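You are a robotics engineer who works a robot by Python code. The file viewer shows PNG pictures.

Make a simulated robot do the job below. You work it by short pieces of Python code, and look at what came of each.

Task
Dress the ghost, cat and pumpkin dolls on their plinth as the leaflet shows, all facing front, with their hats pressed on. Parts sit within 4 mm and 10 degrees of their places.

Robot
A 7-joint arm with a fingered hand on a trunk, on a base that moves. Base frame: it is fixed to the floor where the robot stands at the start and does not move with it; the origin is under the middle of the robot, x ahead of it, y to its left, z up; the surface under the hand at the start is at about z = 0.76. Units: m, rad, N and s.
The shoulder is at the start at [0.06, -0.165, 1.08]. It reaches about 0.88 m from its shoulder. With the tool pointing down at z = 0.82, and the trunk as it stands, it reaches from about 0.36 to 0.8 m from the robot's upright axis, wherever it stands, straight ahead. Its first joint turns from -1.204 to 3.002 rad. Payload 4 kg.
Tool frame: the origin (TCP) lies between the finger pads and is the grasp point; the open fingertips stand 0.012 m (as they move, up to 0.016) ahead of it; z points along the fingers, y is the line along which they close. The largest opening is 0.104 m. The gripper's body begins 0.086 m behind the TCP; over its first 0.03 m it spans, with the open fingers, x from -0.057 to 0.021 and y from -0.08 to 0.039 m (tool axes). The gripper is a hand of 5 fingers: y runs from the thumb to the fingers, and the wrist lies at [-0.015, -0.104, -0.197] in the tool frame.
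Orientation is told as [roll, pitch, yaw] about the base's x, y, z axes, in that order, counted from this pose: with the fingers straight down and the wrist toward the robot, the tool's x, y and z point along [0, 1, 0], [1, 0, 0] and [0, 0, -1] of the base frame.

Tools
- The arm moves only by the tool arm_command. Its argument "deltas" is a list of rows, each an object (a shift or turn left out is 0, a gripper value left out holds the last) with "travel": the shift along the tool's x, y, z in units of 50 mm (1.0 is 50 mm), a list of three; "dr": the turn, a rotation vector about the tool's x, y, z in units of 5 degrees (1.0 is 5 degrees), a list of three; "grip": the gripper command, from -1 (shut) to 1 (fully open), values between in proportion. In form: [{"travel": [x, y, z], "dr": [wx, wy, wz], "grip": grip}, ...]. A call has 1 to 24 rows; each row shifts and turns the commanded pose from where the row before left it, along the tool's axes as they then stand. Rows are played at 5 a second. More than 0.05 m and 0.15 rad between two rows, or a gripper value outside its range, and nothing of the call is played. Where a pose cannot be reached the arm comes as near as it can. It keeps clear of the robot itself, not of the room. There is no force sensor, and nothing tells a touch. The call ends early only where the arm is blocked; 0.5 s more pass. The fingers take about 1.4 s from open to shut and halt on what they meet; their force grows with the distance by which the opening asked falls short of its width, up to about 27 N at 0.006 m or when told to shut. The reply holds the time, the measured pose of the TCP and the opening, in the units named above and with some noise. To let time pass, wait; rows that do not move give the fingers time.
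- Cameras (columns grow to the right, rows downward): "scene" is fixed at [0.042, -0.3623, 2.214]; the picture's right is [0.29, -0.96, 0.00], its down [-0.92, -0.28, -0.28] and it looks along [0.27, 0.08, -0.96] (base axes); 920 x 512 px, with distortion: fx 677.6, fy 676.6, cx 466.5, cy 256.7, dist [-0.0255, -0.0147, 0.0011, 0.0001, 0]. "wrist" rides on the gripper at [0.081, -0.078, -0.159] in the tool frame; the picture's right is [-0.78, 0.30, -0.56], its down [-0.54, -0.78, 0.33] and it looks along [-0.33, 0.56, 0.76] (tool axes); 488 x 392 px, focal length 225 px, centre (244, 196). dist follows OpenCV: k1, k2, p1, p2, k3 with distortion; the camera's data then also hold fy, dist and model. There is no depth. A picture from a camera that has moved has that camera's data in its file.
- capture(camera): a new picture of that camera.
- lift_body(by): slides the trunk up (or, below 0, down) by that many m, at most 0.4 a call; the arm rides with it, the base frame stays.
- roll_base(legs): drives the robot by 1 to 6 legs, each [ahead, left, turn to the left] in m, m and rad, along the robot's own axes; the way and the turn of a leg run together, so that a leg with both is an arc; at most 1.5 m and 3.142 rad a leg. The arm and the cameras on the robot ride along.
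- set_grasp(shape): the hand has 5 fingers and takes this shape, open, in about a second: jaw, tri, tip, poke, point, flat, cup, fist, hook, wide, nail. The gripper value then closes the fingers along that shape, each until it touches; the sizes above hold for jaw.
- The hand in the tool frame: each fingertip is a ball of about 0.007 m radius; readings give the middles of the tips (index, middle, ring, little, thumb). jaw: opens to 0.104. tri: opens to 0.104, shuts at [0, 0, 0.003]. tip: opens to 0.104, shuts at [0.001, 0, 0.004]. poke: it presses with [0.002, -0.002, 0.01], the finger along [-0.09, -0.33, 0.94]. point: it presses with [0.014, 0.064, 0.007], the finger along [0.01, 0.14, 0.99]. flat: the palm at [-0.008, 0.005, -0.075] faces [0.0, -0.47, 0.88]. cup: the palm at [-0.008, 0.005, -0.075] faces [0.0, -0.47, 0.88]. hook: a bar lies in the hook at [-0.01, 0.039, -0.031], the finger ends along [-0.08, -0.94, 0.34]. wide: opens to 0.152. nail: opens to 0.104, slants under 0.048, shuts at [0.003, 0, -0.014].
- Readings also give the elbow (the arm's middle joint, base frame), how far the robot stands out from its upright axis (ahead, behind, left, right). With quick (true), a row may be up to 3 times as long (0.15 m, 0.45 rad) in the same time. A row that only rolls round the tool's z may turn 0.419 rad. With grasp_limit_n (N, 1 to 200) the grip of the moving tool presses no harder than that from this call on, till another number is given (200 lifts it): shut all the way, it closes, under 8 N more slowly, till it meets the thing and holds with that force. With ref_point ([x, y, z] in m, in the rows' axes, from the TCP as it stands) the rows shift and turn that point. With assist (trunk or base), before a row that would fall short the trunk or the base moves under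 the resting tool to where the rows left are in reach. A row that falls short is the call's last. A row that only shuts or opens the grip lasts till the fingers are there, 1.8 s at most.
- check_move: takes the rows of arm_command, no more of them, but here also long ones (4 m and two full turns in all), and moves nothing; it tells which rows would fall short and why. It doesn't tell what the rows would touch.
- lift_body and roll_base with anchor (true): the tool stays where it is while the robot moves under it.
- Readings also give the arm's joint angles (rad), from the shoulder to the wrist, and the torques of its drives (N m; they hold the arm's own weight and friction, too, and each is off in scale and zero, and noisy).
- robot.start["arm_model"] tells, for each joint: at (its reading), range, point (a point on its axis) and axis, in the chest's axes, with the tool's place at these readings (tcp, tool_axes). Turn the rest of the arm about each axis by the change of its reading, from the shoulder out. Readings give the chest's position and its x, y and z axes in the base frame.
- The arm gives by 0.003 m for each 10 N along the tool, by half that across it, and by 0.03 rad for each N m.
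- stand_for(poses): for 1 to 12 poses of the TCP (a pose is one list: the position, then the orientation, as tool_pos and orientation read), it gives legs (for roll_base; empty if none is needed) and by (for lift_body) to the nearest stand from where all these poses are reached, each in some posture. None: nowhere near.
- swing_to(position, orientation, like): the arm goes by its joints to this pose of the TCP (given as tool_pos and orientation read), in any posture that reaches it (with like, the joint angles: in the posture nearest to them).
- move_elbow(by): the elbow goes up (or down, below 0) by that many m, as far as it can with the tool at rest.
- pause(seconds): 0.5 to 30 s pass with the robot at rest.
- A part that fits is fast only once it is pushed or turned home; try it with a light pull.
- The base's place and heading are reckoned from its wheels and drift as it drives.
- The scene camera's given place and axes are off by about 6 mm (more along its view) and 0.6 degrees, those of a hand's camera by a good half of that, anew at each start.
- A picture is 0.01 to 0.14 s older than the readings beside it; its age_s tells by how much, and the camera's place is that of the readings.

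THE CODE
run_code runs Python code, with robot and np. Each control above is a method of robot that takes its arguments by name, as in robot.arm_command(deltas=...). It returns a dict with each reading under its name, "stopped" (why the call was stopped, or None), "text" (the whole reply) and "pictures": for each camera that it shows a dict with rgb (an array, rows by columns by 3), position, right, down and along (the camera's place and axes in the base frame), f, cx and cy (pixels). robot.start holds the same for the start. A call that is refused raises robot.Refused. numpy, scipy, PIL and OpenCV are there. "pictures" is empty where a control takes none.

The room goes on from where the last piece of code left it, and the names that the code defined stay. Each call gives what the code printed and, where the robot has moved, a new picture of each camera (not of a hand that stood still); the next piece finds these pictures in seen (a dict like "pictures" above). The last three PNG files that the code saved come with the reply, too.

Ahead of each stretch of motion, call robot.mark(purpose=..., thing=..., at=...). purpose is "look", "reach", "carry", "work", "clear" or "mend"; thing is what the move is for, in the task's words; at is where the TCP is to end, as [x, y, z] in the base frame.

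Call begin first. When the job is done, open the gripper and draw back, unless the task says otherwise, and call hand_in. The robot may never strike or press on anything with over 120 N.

Request:
begin()

```text
The code runs in /workdir/runs/start0.
clock: 0.0
tool_pos: [0.4204, -0.3101, 1.023]
orientation: [0.003, 0.003, -0.001]
width: 0.1037
shape: jaw
fingertips: [[0.0059, 0.0577, 0.0026], [-0.0114, 0.0587, 0.0037], [-0.0281, 0.0584, -0.0002], [-0.0431, 0.0571, -0.019], [0.0007, -0.0593, 0.0021]]
joint angles: [0.3, 2.171, -0.134, 2.217, 1.785, -0.836, 0.63]
joint torques: [6.33, 7.2, 6.0, -5.63, -0.31, 0.98, 0.01]
elbow: [0.0219, -0.4477, 1.265]
trunk travel left (down, up): [-0.575, 0.335]
robot x, y, heading: [-0.0023, -0.0031, 0.003]
stands out: [0.496, 0.24, 0.24, 0.531]
chest position: [0.0005, -0.0036, 1.0797]
chest axes: [[1.0, 0.0, -0.0009], [0.0, 1.0, 0.0034], [0.0009, -0.0034, 1.0]]
at 0 s; pictures: scene, wrist
```

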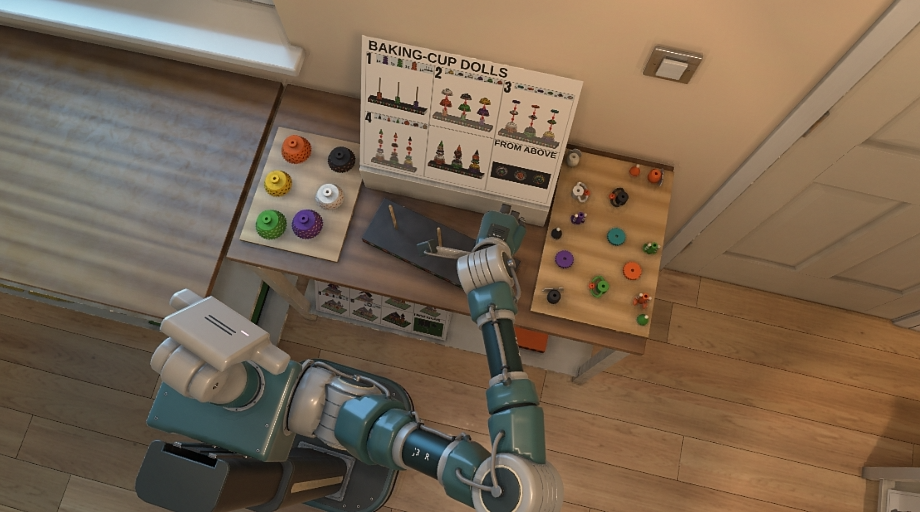

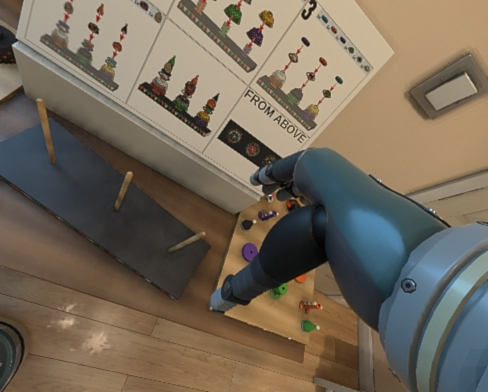

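```python
from PIL import Image
import cv2, os
print(robot.start.keys())
for k,v in robot.start.items():
    if k not in ('pictures','text'): print(k,v)
P=robot.start['pictures']
for k in P:
    print(k,{a:b for a,b in P[k].items() if a!='rgb'})
def crop(img,box,s,name):
    im=Image.fromarray(img).crop(box); im=im.resize((int(im.width*s),int(im.height*s)),Image.LANCZOS); im.save(name)
crop(P['scene']['rgb'],(350,25,600,225),5,'a.png')
crop(P['scene']['rgb'],(520,135,690,345),5,'b.png')
crop(P['wrist']['rgb'],(0,0,400,220),3.5,'c.png')
```

```text
dict_keys(['stopped', 'text', 'clock', 'tool_pos', 'orientation', 'width', 'shape', 'fingertips', 'joint angles', 'joint torques', 'elbow', 'trunk travel left (down, up)', 'robot x, y, heading', 'stands out', 'chest position', 'chest axes', 'pictures', 'arm_model'])
stopped None
clock 0.0
tool_pos [0.4204, -0.3101, 1.023]
orientation [0.003, 0.003, -0.001]
width 0.1037
shape jaw
fingertips [[0.0059, 0.0577, 0.0026], [-0.0114, 0.0587, 0.0037], [-0.0281, 0.0584, -0.0002], [-0.0431, 0.0571, -0.019], [0.0007, -0.0593, 0.0021]]
joint angles [0.3, 2.171, -0.134, 2.217, 1.785, -0.836, 0.63]
joint torques [6.33, 7.2, 6.0, -5.63, -0.31, 0.98, 0.01]
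elbow [0.0219, -0.4477, 1.265]
trunk travel left (down, up) [-0.575, 0.335]
robot x, y, heading [-0.0023, -0.0031, 0.003]
stands out [0.496, 0.24, 0.24, 0.531]
chest position [0.0005, -0.0036, 1.0797]
chest axes [[1.0, 0.0, -0.0009], [0.0, 1.0, 0.0034], [0.0009, -0.0034, 1.0]]
arm_model {'at': [0.3002, 2.17067, -0.13439, 2.21727, 1.78547, -0.83619, 0.62954], 'range': [[-1.15192, 2.96706], [-0.40143, 2.56563], [-2.56563, 2.56563], [0.03491, 2.51327], [-2.86234, 2.86234], [-2.00713, 2.00713], [-3.00197, 3.00197]], 'point': [[0.059, -0.0913, 0.0003], [0.059, -0.1613, 0.0005], [0.0419, -0.2453, 0.0558], [0.0217, -0.4428, 0.1886], [0.1212, -0.4122, 0.1815], [0.3132, -0.3172, 0.1432], [0.3463, -0.3174, 0.0993]], 'axis': [[0.0, -1.0, 0.0034], [-0.955, -0.001, -0.2966], [-0.1674, -0.8236, 0.5419], [-0.1147, 0.5622, 0.819], [0.8824, 0.4363, -0.176], [0.4702, -0.8062, 0.3591], [0.6025, -0.0041, -0.7981]], 'slides': [False, False, False, False, False, False, False], 'tcp': [0.4178, -0.3032, -0.0541], 'tool_axes': [[-0.0004, 1.0, -0.0054], [1.0, 0.0004, 0.0008], [0.0008, -0.0054, -1.0]]}
scene {'position': array([ 0.042 , -0.3623,  2.214 ]), 'right': array([ 0.2917, -0.9565,  0.    ]), 'down': array([-0.9169, -0.2796, -0.2849]), 'along': array([ 0.2725,  0.0831, -0.9586]), 'f': 677.6, 'cx': 466.5, 'cy': 256.7, 'fy': 676.6, 'dist': array([-0.0255, -0.0147,  0.0011,  0.0001,  0.    ]), 'model': 'radial', 'age_s': 0.033}
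wrist {'position': array([ 0.3404, -0.2288,  1.1815]), 'right': array([ 0.2968, -0.7762,  0.5562]), 'down': array([-0.7765, -0.5351, -0.3325]), 'along': array([ 0.5558, -0.3333, -0.7616]), 'f': 224.9, 'cx': 244.0, 'cy': 196.0, 'age_s': 0.044}
at 0 s; pictures: a.png, b.png, c.png
```

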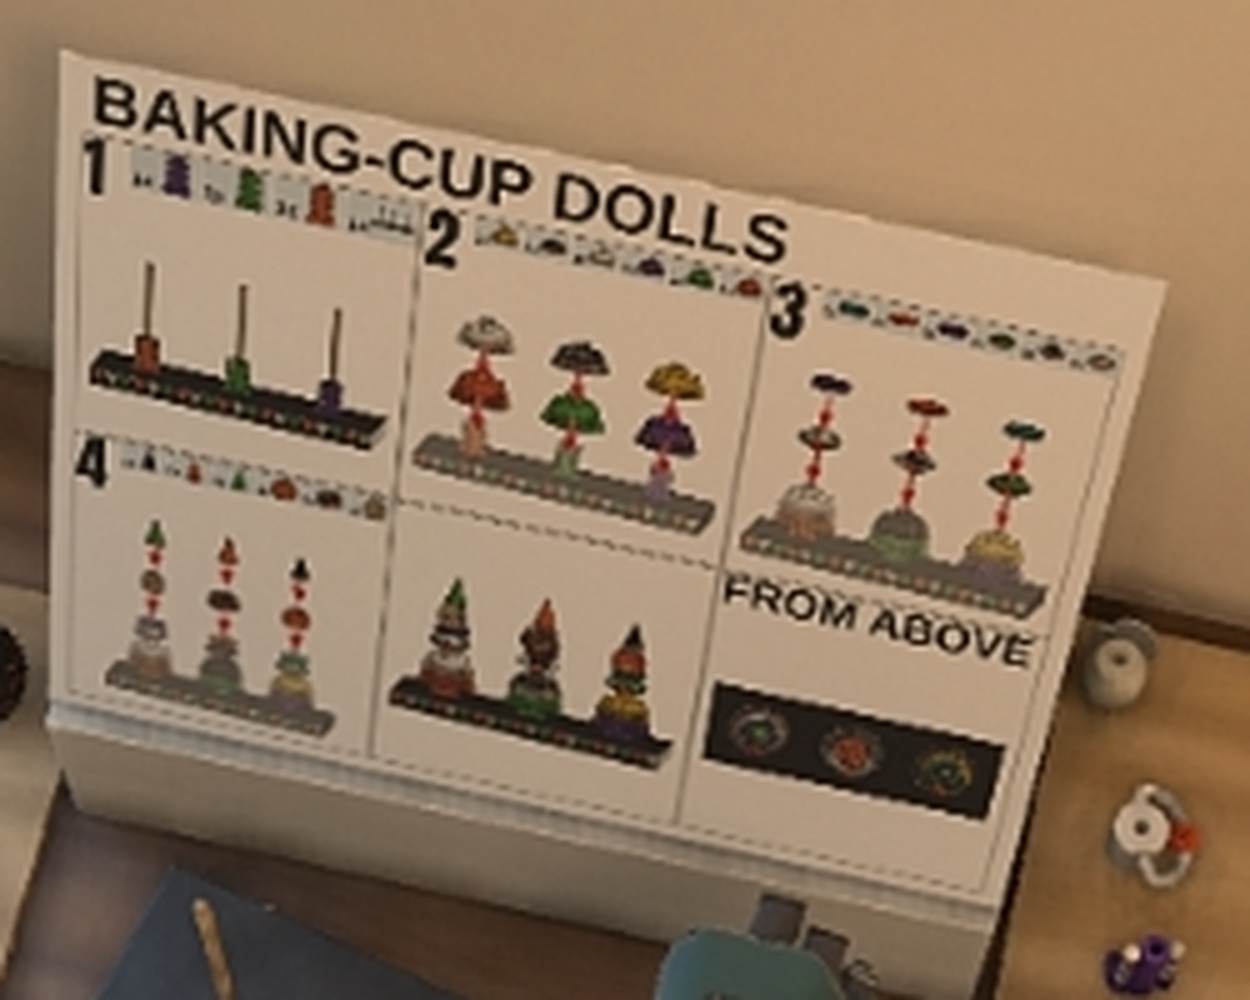

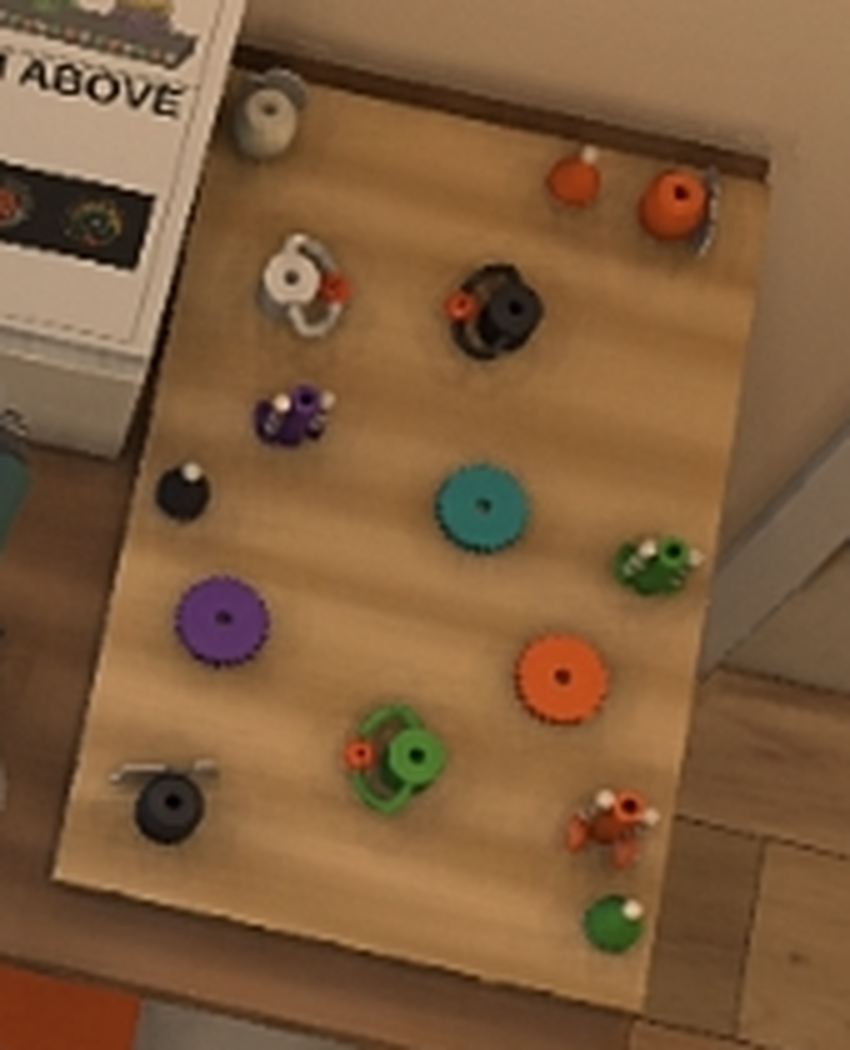

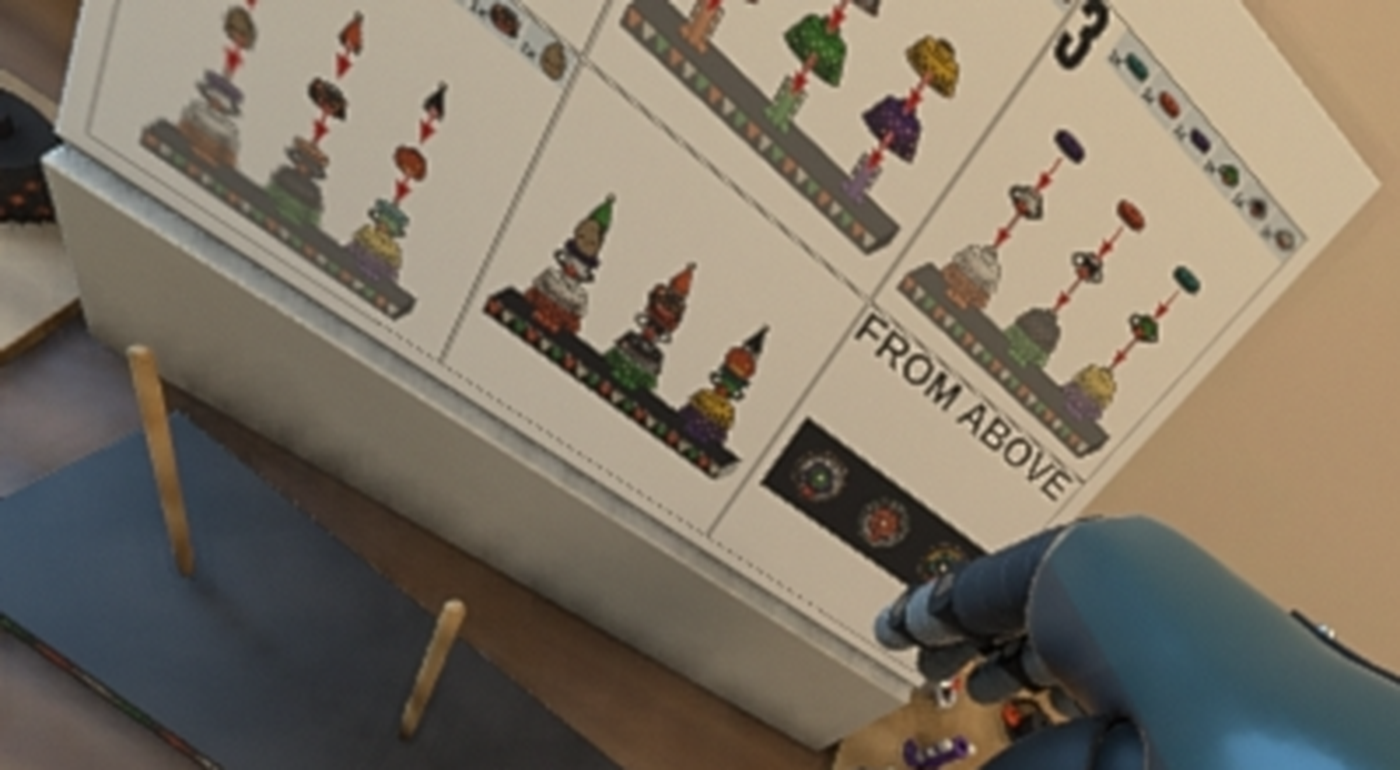

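```python
def cap(cam,n=8):
    L=[robot.capture(camera=cam) for i in range(n)]
    ps=[l['pictures'][cam] for l in L]
    d=dict(ps[-1]); d['rgbf']=np.mean([p['rgb'].astype(np.float32) for p in ps],0); d['rgb']=np.clip(d['rgbf']+.5,0,255).astype(np.uint8)
    for k in ('position','right','down','along'):
        d[k]=np.mean([p[k] for p in ps],0)
    d['all']=ps
    d['read']={k:v for k,v in L[-1].items() if k!='pictures'}
    return d
r=robot.capture(camera='scene'); print({k:v for k,v in r.items() if k!='pictures'})
S0=cap('scene',12); W0=cap('wrist',12)
print(np.std([p['rgb'].astype(float) for p in S0['all']],0).mean(), np.std([p['rgb'].astype(float) for p in W0['all']],0).mean())
print(W0['read'])
def crop(img,box,s,name,gam=1.0):
    im=img[box[1]:box[3],box[0]:box[2]].astype(np.float32)
    im=cv2.resize(im,None,fx=s,fy=s,interpolation=cv2.INTER_CUBIC)
    im=255*(np.clip(im,0,255)/255)**gam
    Image.fromarray(im.astype(np.uint8)).save(name)
crop(S0['rgbf'],(355,45,480,135),10,'a.png',0.8)
crop(S0['rgbf'],(230,110,400,280),6,'b.png',0.8)
crop(S0['rgbf'],(350,170,560,350),6,'c.png',0.8)
```

```text
{'stopped': None, 'text': 'taken', 'taken': ''}
0.7164043784938008 4.356672399593221
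{'stopped': None, 'text': 'taken', 'taken': ''}
at 0 s; pictures: a.png, b.png, c.png
```

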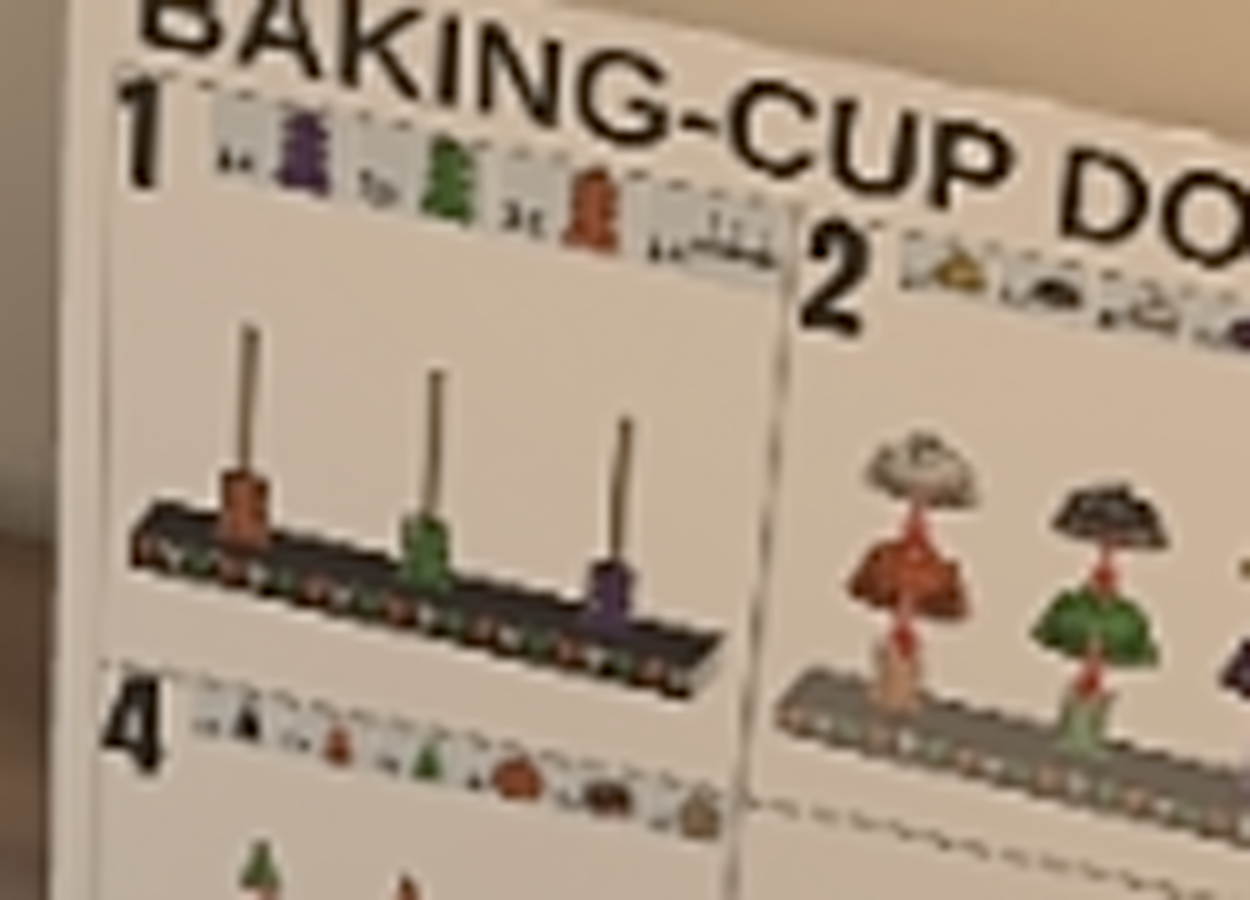

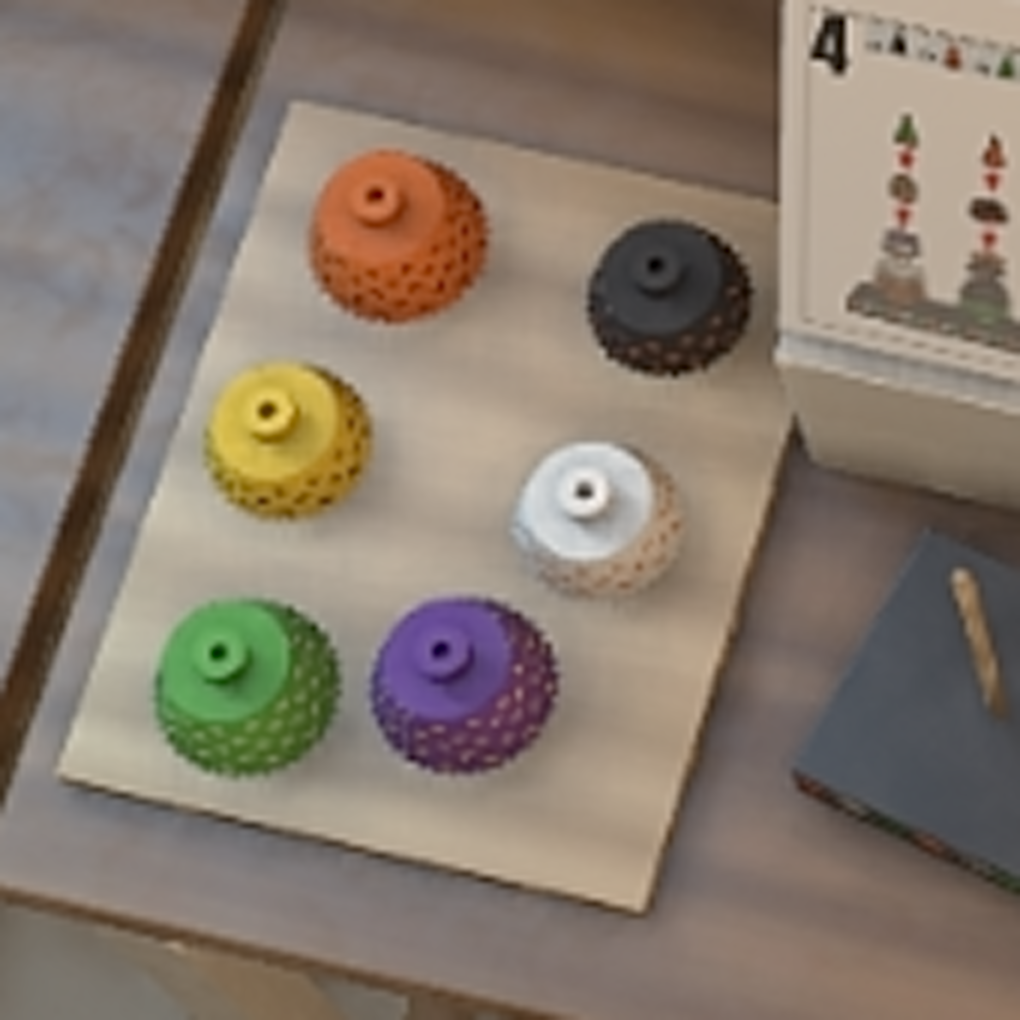

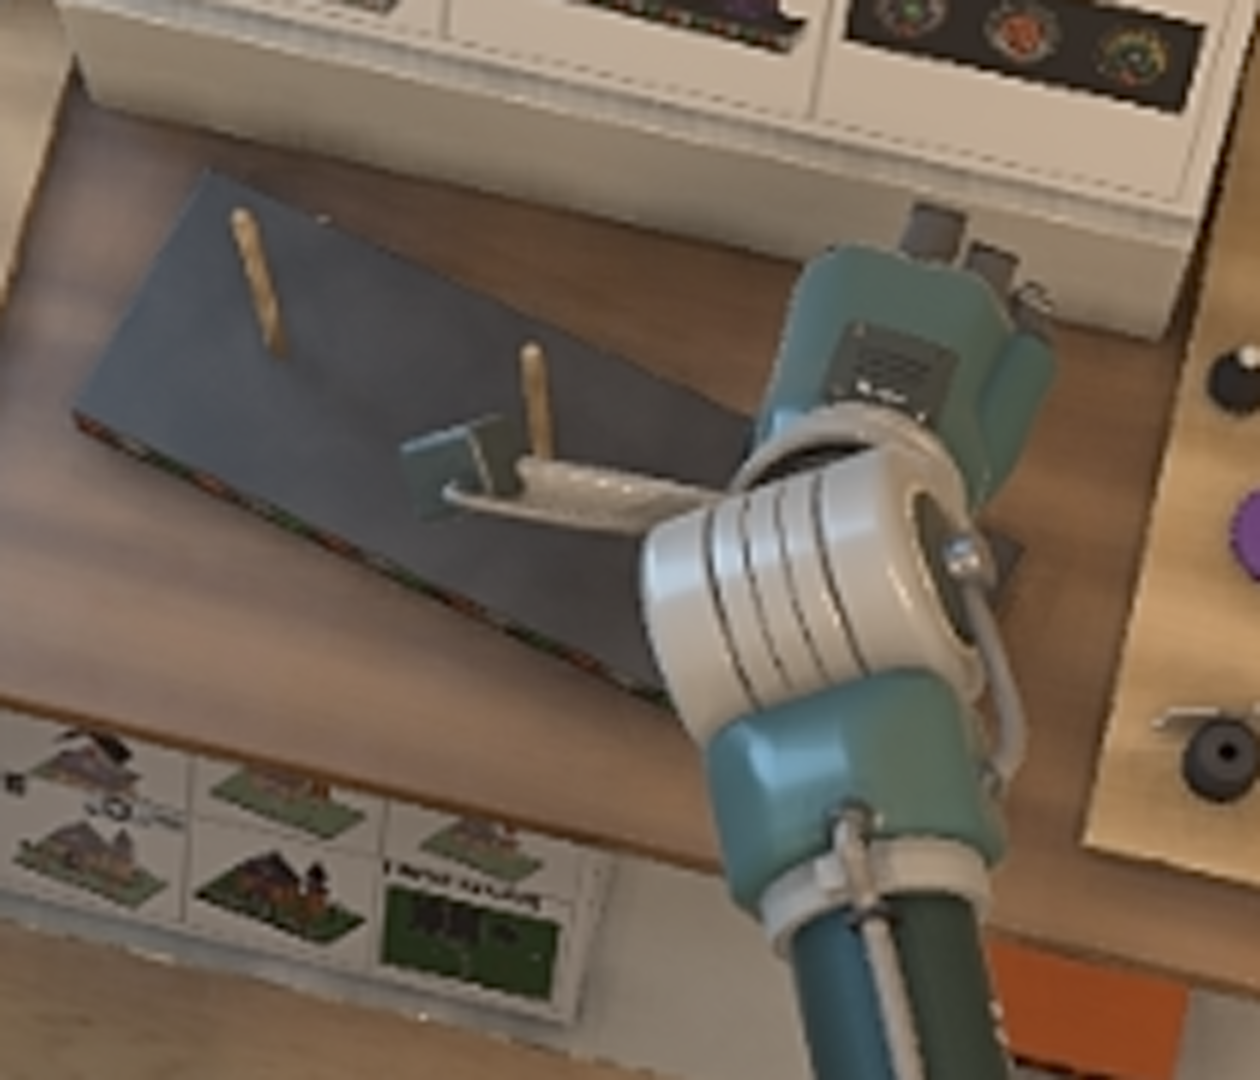

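```python
crop(S0['rgbf'],(545,140,675,235),10,'a.png',0.75)
crop(S0['rgbf'],(535,220,675,335),9,'b.png',0.75)
crop(W0['rgbf'],(120,0,390,180),5,'c.png',0.85)
```

```text
at 0 s; pictures: a.png, b.png, c.png
```

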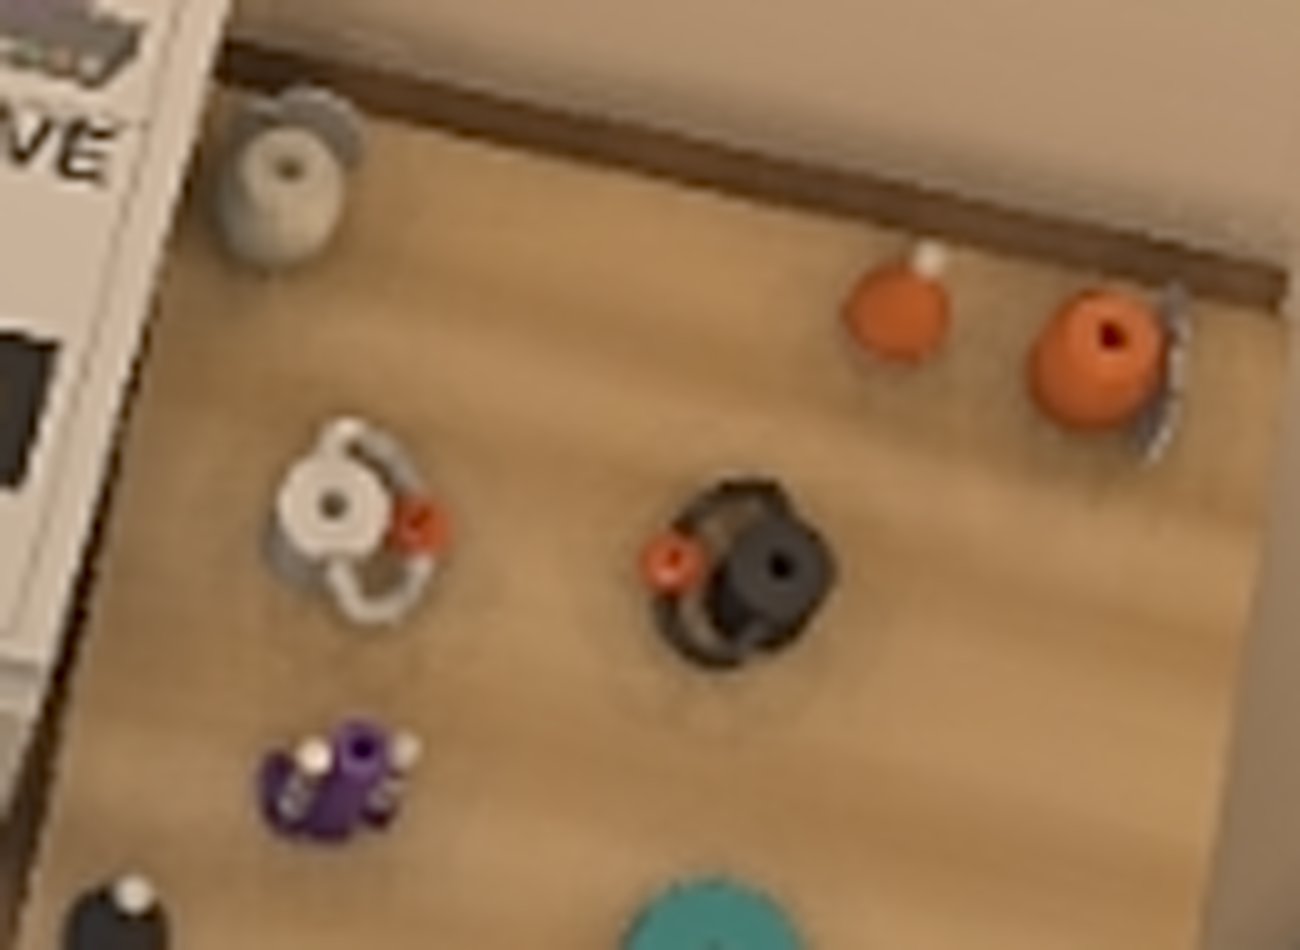

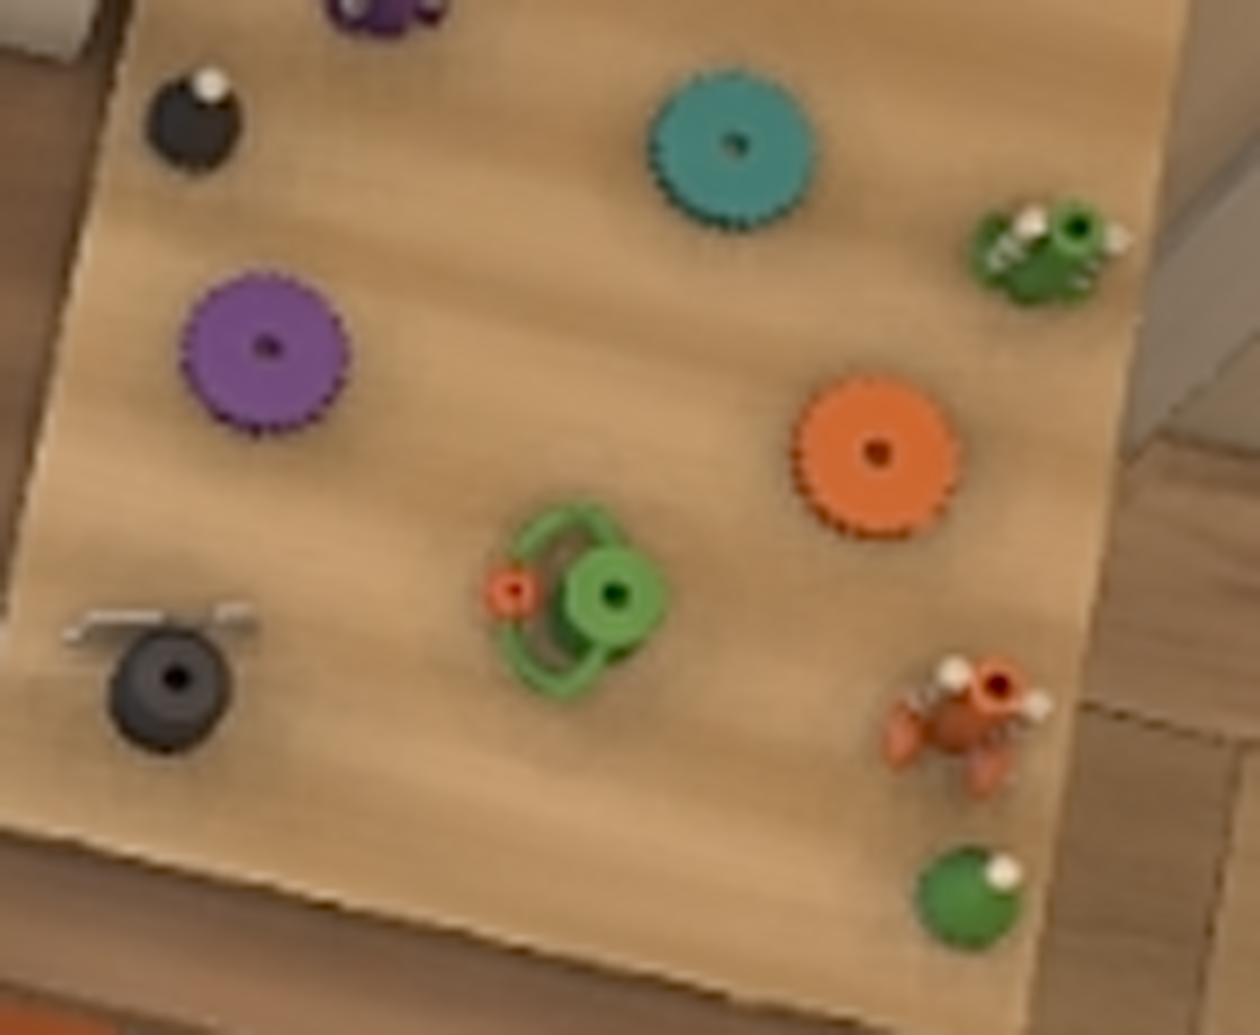

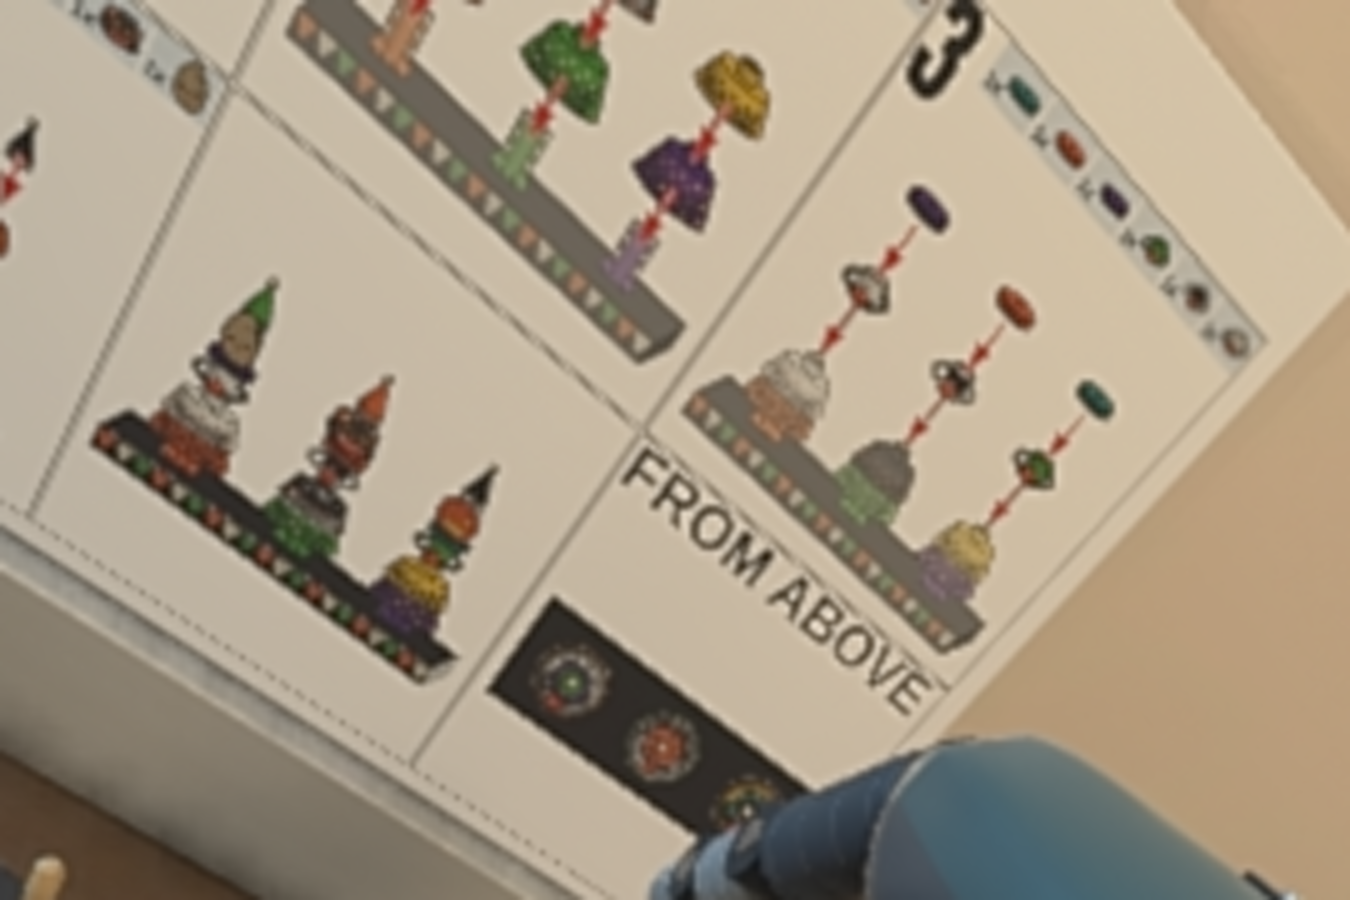

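```python
from scipy.spatial.transform import Rotation as Rot
from scipy.optimize import least_squares
np.set_printoptions(precision=4,suppress=True,linewidth=160)
def camR(c):
    R=np.array([c['right'],c['down'],c['along']]).T
    u,s,vt=np.linalg.svd(R); return u@vt
def Kmat(c): return np.array([[c['f'],0,c['cx']],[0,c.get('fy',c['f']),c['cy']],[0,0,1.]])
def ray(c,uv):
    d=c.get('dist',np.zeros(5))
    n=cv2.undistortPoints(np.array(uv,float).reshape(-1,1,2),Kmat(c),np.array(d,float)).reshape(-1,2)
    v=np.c_[n,np.ones(len(n))]@camR(c).T
    v/=np.linalg.norm(v,axis=1)[:,None]
    return v[0] if np.ndim(uv)==1 else v
def proj(c,X):
    X=np.array(X,float); one=X.ndim==1
    Y=(X.reshape(-1,3)-c['position'])@camR(c)
    x=Y[:,0]/Y[:,2]; y=Y[:,1]/Y[:,2]
    k1,k2,p1,p2,k3=c.get('dist',np.zeros(5)); r2=x*x+y*y; g=1+k1*r2+k2*r2**2+k3*r2**3
    xd=x*g+2*p1*x*y+p2*(r2+2*x*x); yd=y*g+p1*(r2+2*y*y)+2*p2*x*y
    uv=np.c_[c['f']*xd+c['cx'],c.get('fy',c['f'])*yd+c['cy']]
    return uv[0] if one else uv
def onz(c,uv,z):
    v=ray(c,uv); return c['position']+v*(z-c['position'][2])/v[2]
def tri(obs):
    A=np.zeros((3,3));b=np.zeros(3)
    for c,uv in obs:
        v=ray(c,uv); M=np.eye(3)-np.outer(v,v); A+=M;b+=M@c['position']
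    X=np.linalg.solve(A,b)
    return X,[np.round(proj(c,X)-uv,1) for c,uv in obs]
def gcrop(img,box,s,name,gam=0.8,step=10,pts=None,lines=None):
    im=img[box[1]:box[3],box[0]:box[2]].astype(np.float32)
    im=cv2.resize(im,None,fx=s,fy=s,interpolation=cv2.INTER_CUBIC)
    im=(255*(np.clip(im,0,255)/255)**gam).astype(np.uint8).copy()
    f=lambda u,v:(int(round((u-box[0]+.5)*s-.5)),int(round((v-box[1]+.5)*s-.5)))
    if step:
      for u in range((box[0]//step+1)*step,box[2],step):
        x=f(u,0)[0]; cv2.line(im,(x,0),(x,8),(255,255,0),1); cv2.putText(im,str(u),(x-12,20),0,0.4,(255,255,0),1)
        for v in range((box[1]//step+1)*step,box[3],step):
            cv2.circle(im,f(u,v),1,(0,255,255),-1)
      for v in range((box[1]//step+1)*step,box[3],step):
        y=f(0,v)[1]; cv2.line(im,(0,y),(8,y),(255,255,0),1); cv2.putText(im,str(v),(10,y+4),0,0.4,(255,255,0),1)
    if pts is not None:
        for p in pts: cv2.drawMarker(im,f(*p),(255,0,255),cv2.MARKER_CROSS,9,1)
    if lines is not None:
        for l in lines:
            cv2.polylines(im,[np.array([f(*p) for p in l],np.int32)],False,(255,0,255),1,cv2.LINE_AA)
    if name: Image.fromarray(im).save(name)
    return im
gcrop(W0['rgbf'],(0,85,230,310),5,'a.png')
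gcrop(W0['rgbf'],(200,180,340,350),7,'b.png')
gcrop(S0['rgbf'],(355,190,475,290),10,'c.png')
```

```text
at 0 s; pictures: a.png, b.png, c.png
```

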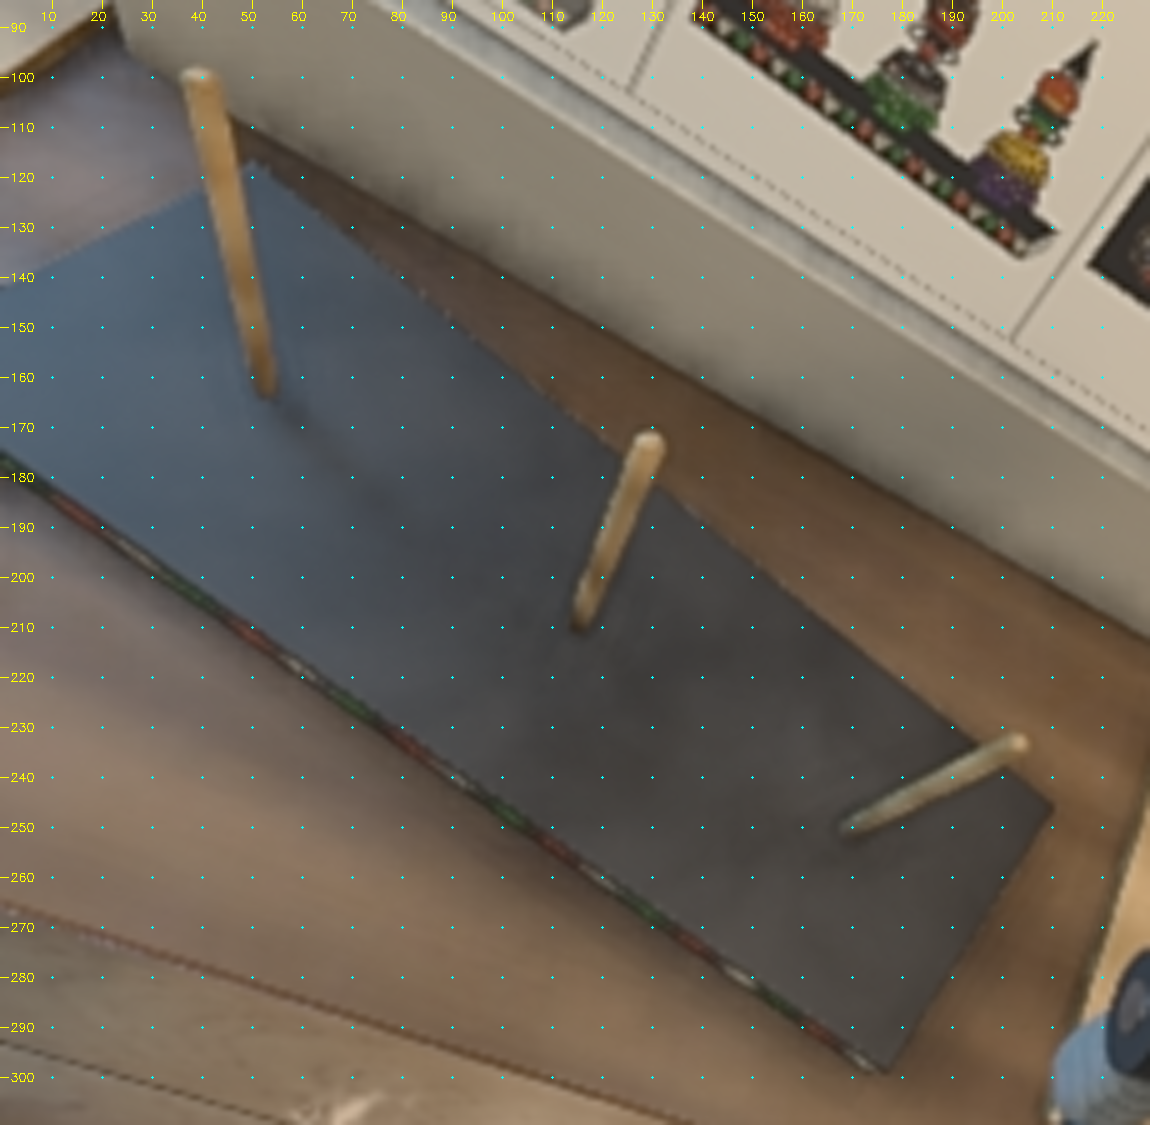

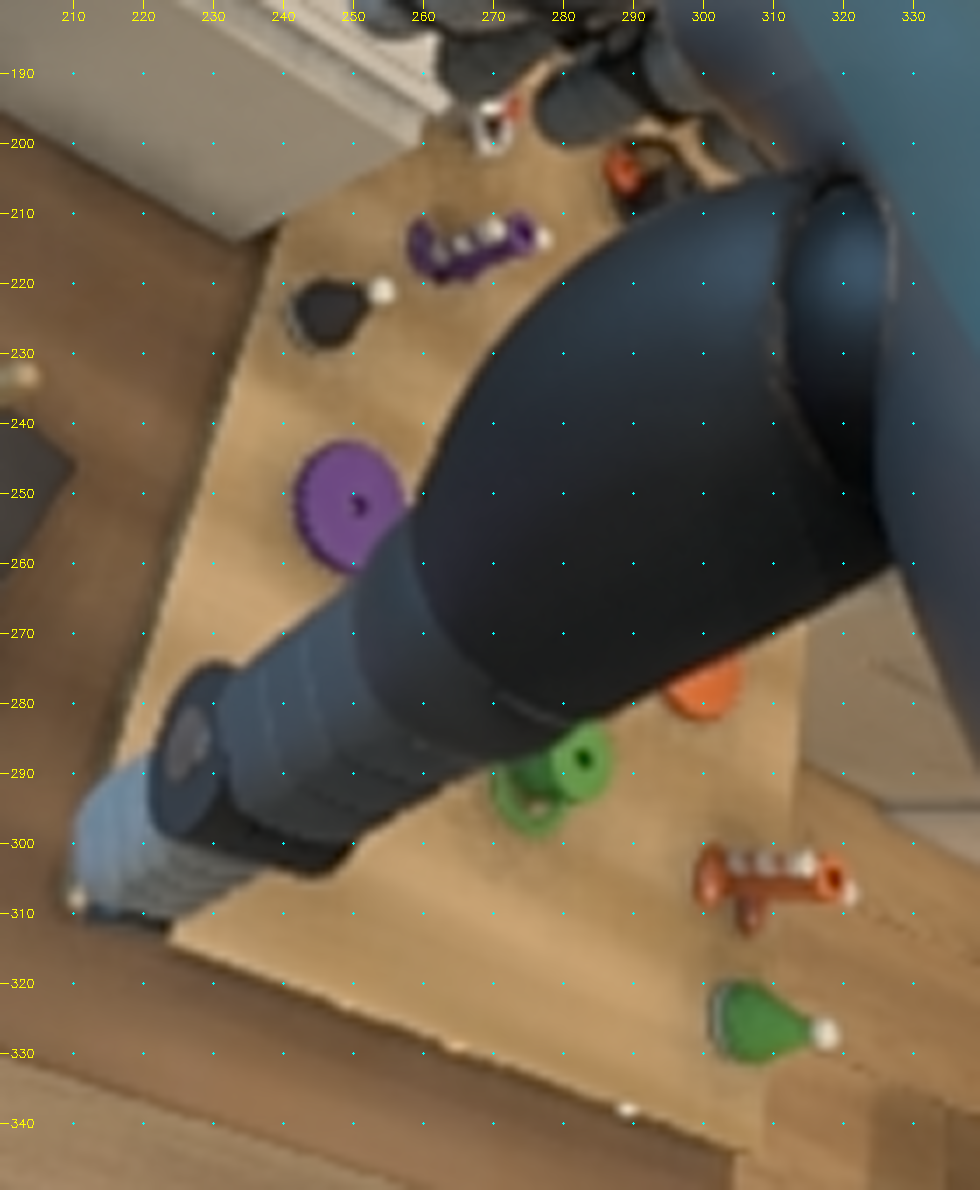

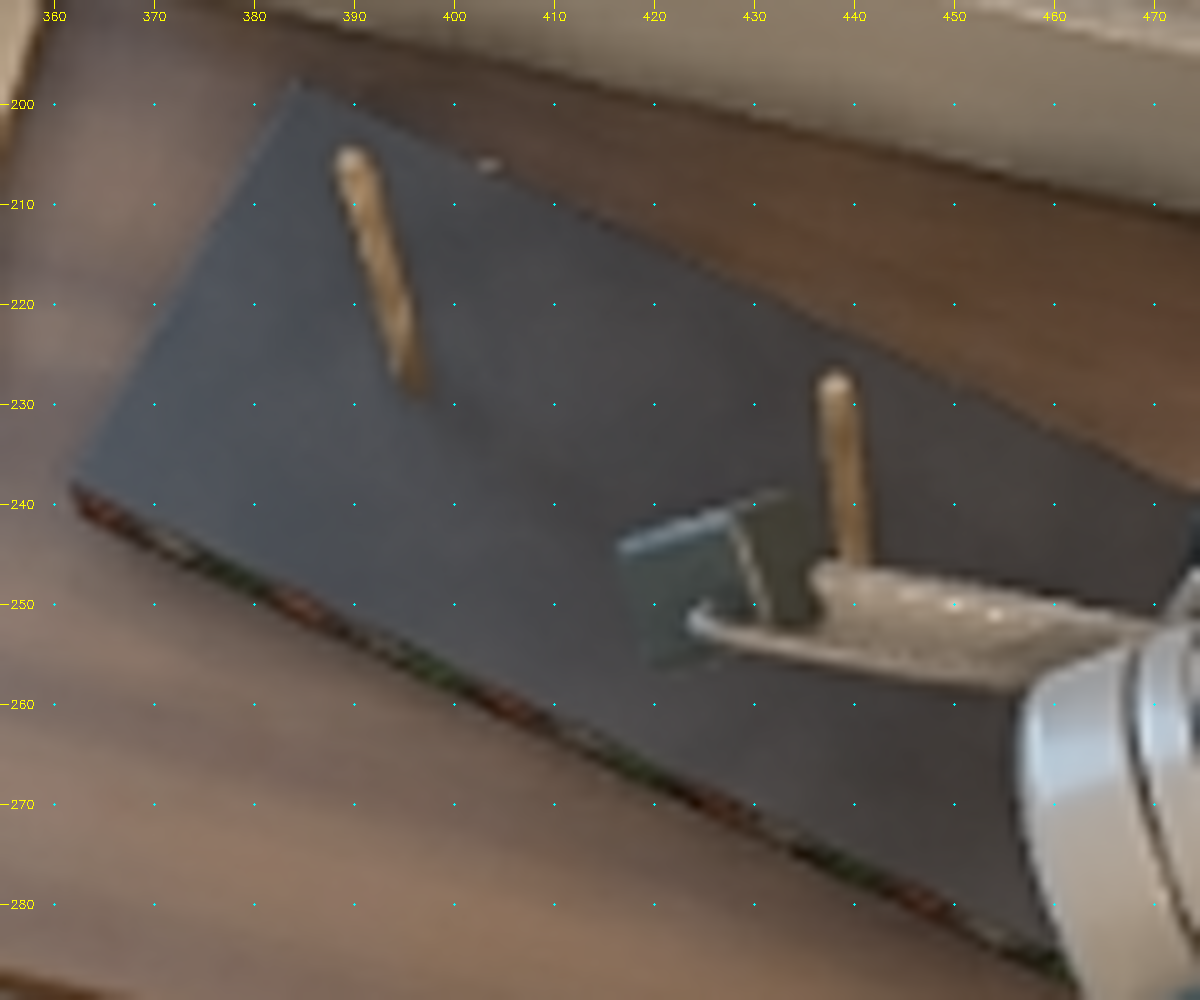

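```python
pairs={'pegL_top':((389.7,205.8),(39.6,100.5)),'pegL_base':((395.9,227.8),(53,162.3)),'pegM_top':((438.1,228.2),(129.3,173.8)),
'plinth_BL':((384.2,197.6),(50.5,116.3)),'plinth_BR':((520.5,260.5),(210.3,246.2)),
'blackpom':((557.9,228.9),(254.1,221.1)),'greenpom':((645.8,316.4),(317.5,327.1)),'purplecollar':((564.4,258.0),(250.9,251.6)),
'greenbody':((602.9,285.5),(282.9,287.9)),'orangelegs':((645.4,295.7),(318.5,304.9)),'purplelegs':((580.9,214.3),(274,213)),
'trayR_near_l':((530.5,310.5),(223.3,314.3)),'trayR_near_r':((648.5,337.0),(307,344.5))}
for k,(a,b) in pairs.items():
    print(k,*tri([(S0,np.array(a)),(W0,np.array(b))]))
for k,uv in {'pegL':(53,162.3),'pegM':(115.8,209),'pegR':(169.5,250.3),'BL':(50.5,116.3),'BR':(210.3,246.2),'FR':(176.8,298.8)}.items():
    print(k,onz(W0,uv,0.78))
```

```text
pegL_top [ 0.487  -0.0694  0.8936] [array([ 4.6, -3.6]), array([-13.9,   1.5])]
pegL_base [ 0.5149 -0.0461  0.659 ] [array([ 2.9, -3.6]), array([-6.2,  2.8])]
pegM_top [ 0.4118 -0.2033  1.0363] [array([4.3, 2.4]), array([-11.2, -10.8])]
plinth_BL [ 0.5518 -0.0183  0.7466] [array([ 4.7, -3.4]), array([-10. ,   1.1])]
plinth_BR [ 0.4619 -0.3541  0.8399] [array([ 0.2, -1.8]), array([-0.8,  2.3])]
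blackpom [ 0.5458 -0.4117  0.851 ] [array([-0. , -0.3]), array([-0. ,  0.3])]
greenpom [ 0.4263 -0.6376  0.8282] [array([ 0.7, -2.4]), array([-0.9,  2.7])]
purplecollar [ 0.4998 -0.4426  0.8206] [array([ 0.1, -1.5]), array([-0.4,  1.6])]
greenbody [ 0.4659 -0.5364  0.8214] [array([ 0.4, -2.1]), array([-0.7,  2.2])]
orangelegs [ 0.4659 -0.6251  0.8362] [array([ 0.4, -2. ]), array([-0.6,  2.1])]
purplelegs [ 0.5916 -0.4512  0.8492] [array([0.1, 0.4]), array([ 0. , -0.4])]
trayR_near_l [ 0.3688 -0.4056  0.8531] [array([ 2.7, -5. ]), array([-4.9,  7.5])]
trayR_near_r [ 0.396  -0.6621  0.7842] [array([ 0.9, -2.2]), array([-1. ,  2.5])]
pegL [ 0.4828 -0.0911  0.78  ]
pegM [ 0.4654 -0.2002  0.78  ]
pegR [ 0.446  -0.3091  0.78  ]
BL [ 0.5463 -0.0413  0.78  ]
BR [ 0.488  -0.3757  0.78  ]
FR [ 0.3821 -0.3574  0.78  ]
at 0 s; pictures: none, as the robot has not moved
```

```python
def height(c,uvb,uvt,z0):
    B=onz(c,uvb,z0)
    r=least_squares(lambda h:proj(c,B+[0,0,h[0]])-uvt,[0.1]); return B,r.x[0],r.fun
for z0 in (0.775,0.785):
  for b,t in [((53,162.3),(39.6,100.5)),((115.8,209),(129.3,173.8)),((169.5,250.3),(203.3,233.2))]:
    print(height(W0,b,t,z0))
  print('scene',height(S0,(395.9,227.8),(389.7,205.8),z0))
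parts={'legs_o':((645.4,295.7),.82),'legs_g':((654.2,244.7),.82),'legs_p':((580.9,214.3),.82),
'sk_o':((292,142),.82),'sk_g':((265.8,218.5),.82),'sk_p':((303,218),.82),'ov_w':((326.8,191.5),.81),'ov_k':((338.8,153.7),.81),'ov_y':((274,178),.81),
'body_w':((577.8,190.2),.795),'body_k':((622.5,196),.795),'body_g':((602.9,285.5),.795),
'col_p':((564.4,258),.775),'col_o':((632,269.8),.775),'col_t':((616.3,235.6),.775),
'head_ghost':((573.3,156.2),.80),'head_cat':((554.1,294.8),.80),'head_pump':((655.5,173),.80),
'hat_g':((645.8,316.4),.81),'hat_o':((637.4,165.3),.81),'hat_k':((557.9,228.9),.81)}
for k,(uv,z) in parts.items():
    X=onz(S0,uv,z); print(k,X,'dist from shoulder',round(np.hypot(X[0]-.06,X[1]+.165),3))
for k,uv,z in [('tableFL',(227,258),.76),('tableFR',(644,353),.76),('tableBR',(673,166),.76),('tableBL',(286,85),.76),('box FL',(365,186),.76),('boxFR',(543,226),.76)]:
    print(k,onz(S0,uv,z))
print(height(S0,(543,226),(548,206),0.76))
print(height(W0,(233,214),(259,200),0.76))
```

```text
(array([ 0.4846, -0.0894,  0.775 ]), np.float64(0.14408112285446575), array([ 0.8335, -0.169 ]))
(array([ 0.4669, -0.1998,  0.775 ]), np.float64(0.14070325513747453), array([1.1854, 0.5017]))
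(array([ 0.4474, -0.3101,  0.775 ]), np.float64(0.14298127590000367), array([0.2257, 0.4616]))
scene (array([ 0.4697, -0.0662,  0.775 ]), np.float64(0.13775188033094896), array([-0.4962,  0.152 ]))
(array([ 0.4811, -0.0928,  0.785 ]), np.float64(0.14053669178577438), array([ 0.8335, -0.169 ]))
(array([ 0.4638, -0.2005,  0.785 ]), np.float64(0.137241920424142), array([1.1854, 0.5017]))
(array([ 0.4447, -0.3081,  0.785 ]), np.float64(0.13946390134175615), array([0.2257, 0.4616]))
scene (array([ 0.4667, -0.0682,  0.785 ]), np.float64(0.13679460521913178), array([-0.4962,  0.152 ]))
legs_o [ 0.4663 -0.6282  0.82  ] dist from shoulder 0.616
legs_g [ 0.5827 -0.6217  0.82  ] dist from shoulder 0.694
legs_p [ 0.6041 -0.4527  0.82  ] dist from shoulder 0.616
sk_o [0.5829 0.2163 0.82  ] dist from shoulder 0.647
sk_g [0.3938 0.2043 0.82  ] dist from shoulder 0.498
sk_p [0.4187 0.1265 0.82  ] dist from shoulder 0.462
ov_w [0.4956 0.1016 0.81  ] dist from shoulder 0.511
ov_k [0.5902 0.1078 0.81  ] dist from shoulder 0.596
ov_y [0.4918 0.2268 0.81  ] dist from shoulder 0.583
body_w [ 0.6683 -0.4335  0.795 ] dist from shoulder 0.665
body_k [ 0.6842 -0.5332  0.795 ] dist from shoulder 0.725
body_g [ 0.4692 -0.54    0.795 ] dist from shoulder 0.555
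col_p [ 0.5115 -0.4459  0.775 ] dist from shoulder 0.532
col_o [ 0.5288 -0.5956  0.775 ] dist from shoulder 0.637
col_t [ 0.5962 -0.544   0.775 ] dist from shoulder 0.657
head_ghost [ 0.7442 -0.4029  0.8   ] dist from shoulder 0.724
head_cat [ 0.4172 -0.444   0.8   ] dist from shoulder 0.453
head_pump [ 0.7587 -0.5916  0.8   ] dist from shoulder 0.819
hat_g [ 0.4257 -0.6408  0.81  ] dist from shoulder 0.6
hat_o [ 0.76   -0.5467  0.81  ] dist from shoulder 0.797
hat_k [ 0.5604 -0.4134  0.81  ] dist from shoulder 0.559
tableFL [0.2958 0.2773 0.76  ]
tableFR [ 0.3598 -0.6647  0.76  ]
tableBR [ 0.8085 -0.6336  0.76  ]
tableBL [0.7449 0.3112 0.76  ]
box FL [0.5503 0.0382 0.76  ]
boxFR [ 0.5757 -0.3811  0.76  ]
(array([ 0.5757, -0.3811,  0.76  ]), np.float64(0.12476572045902731), array([1.4348, 0.4727]))
(array([ 0.5881, -0.4036,  0.76  ]), np.float64(0.09896949822894238), array([0.1625, 0.3106]))
at 0 s; pictures: none, as the robot has not moved
```

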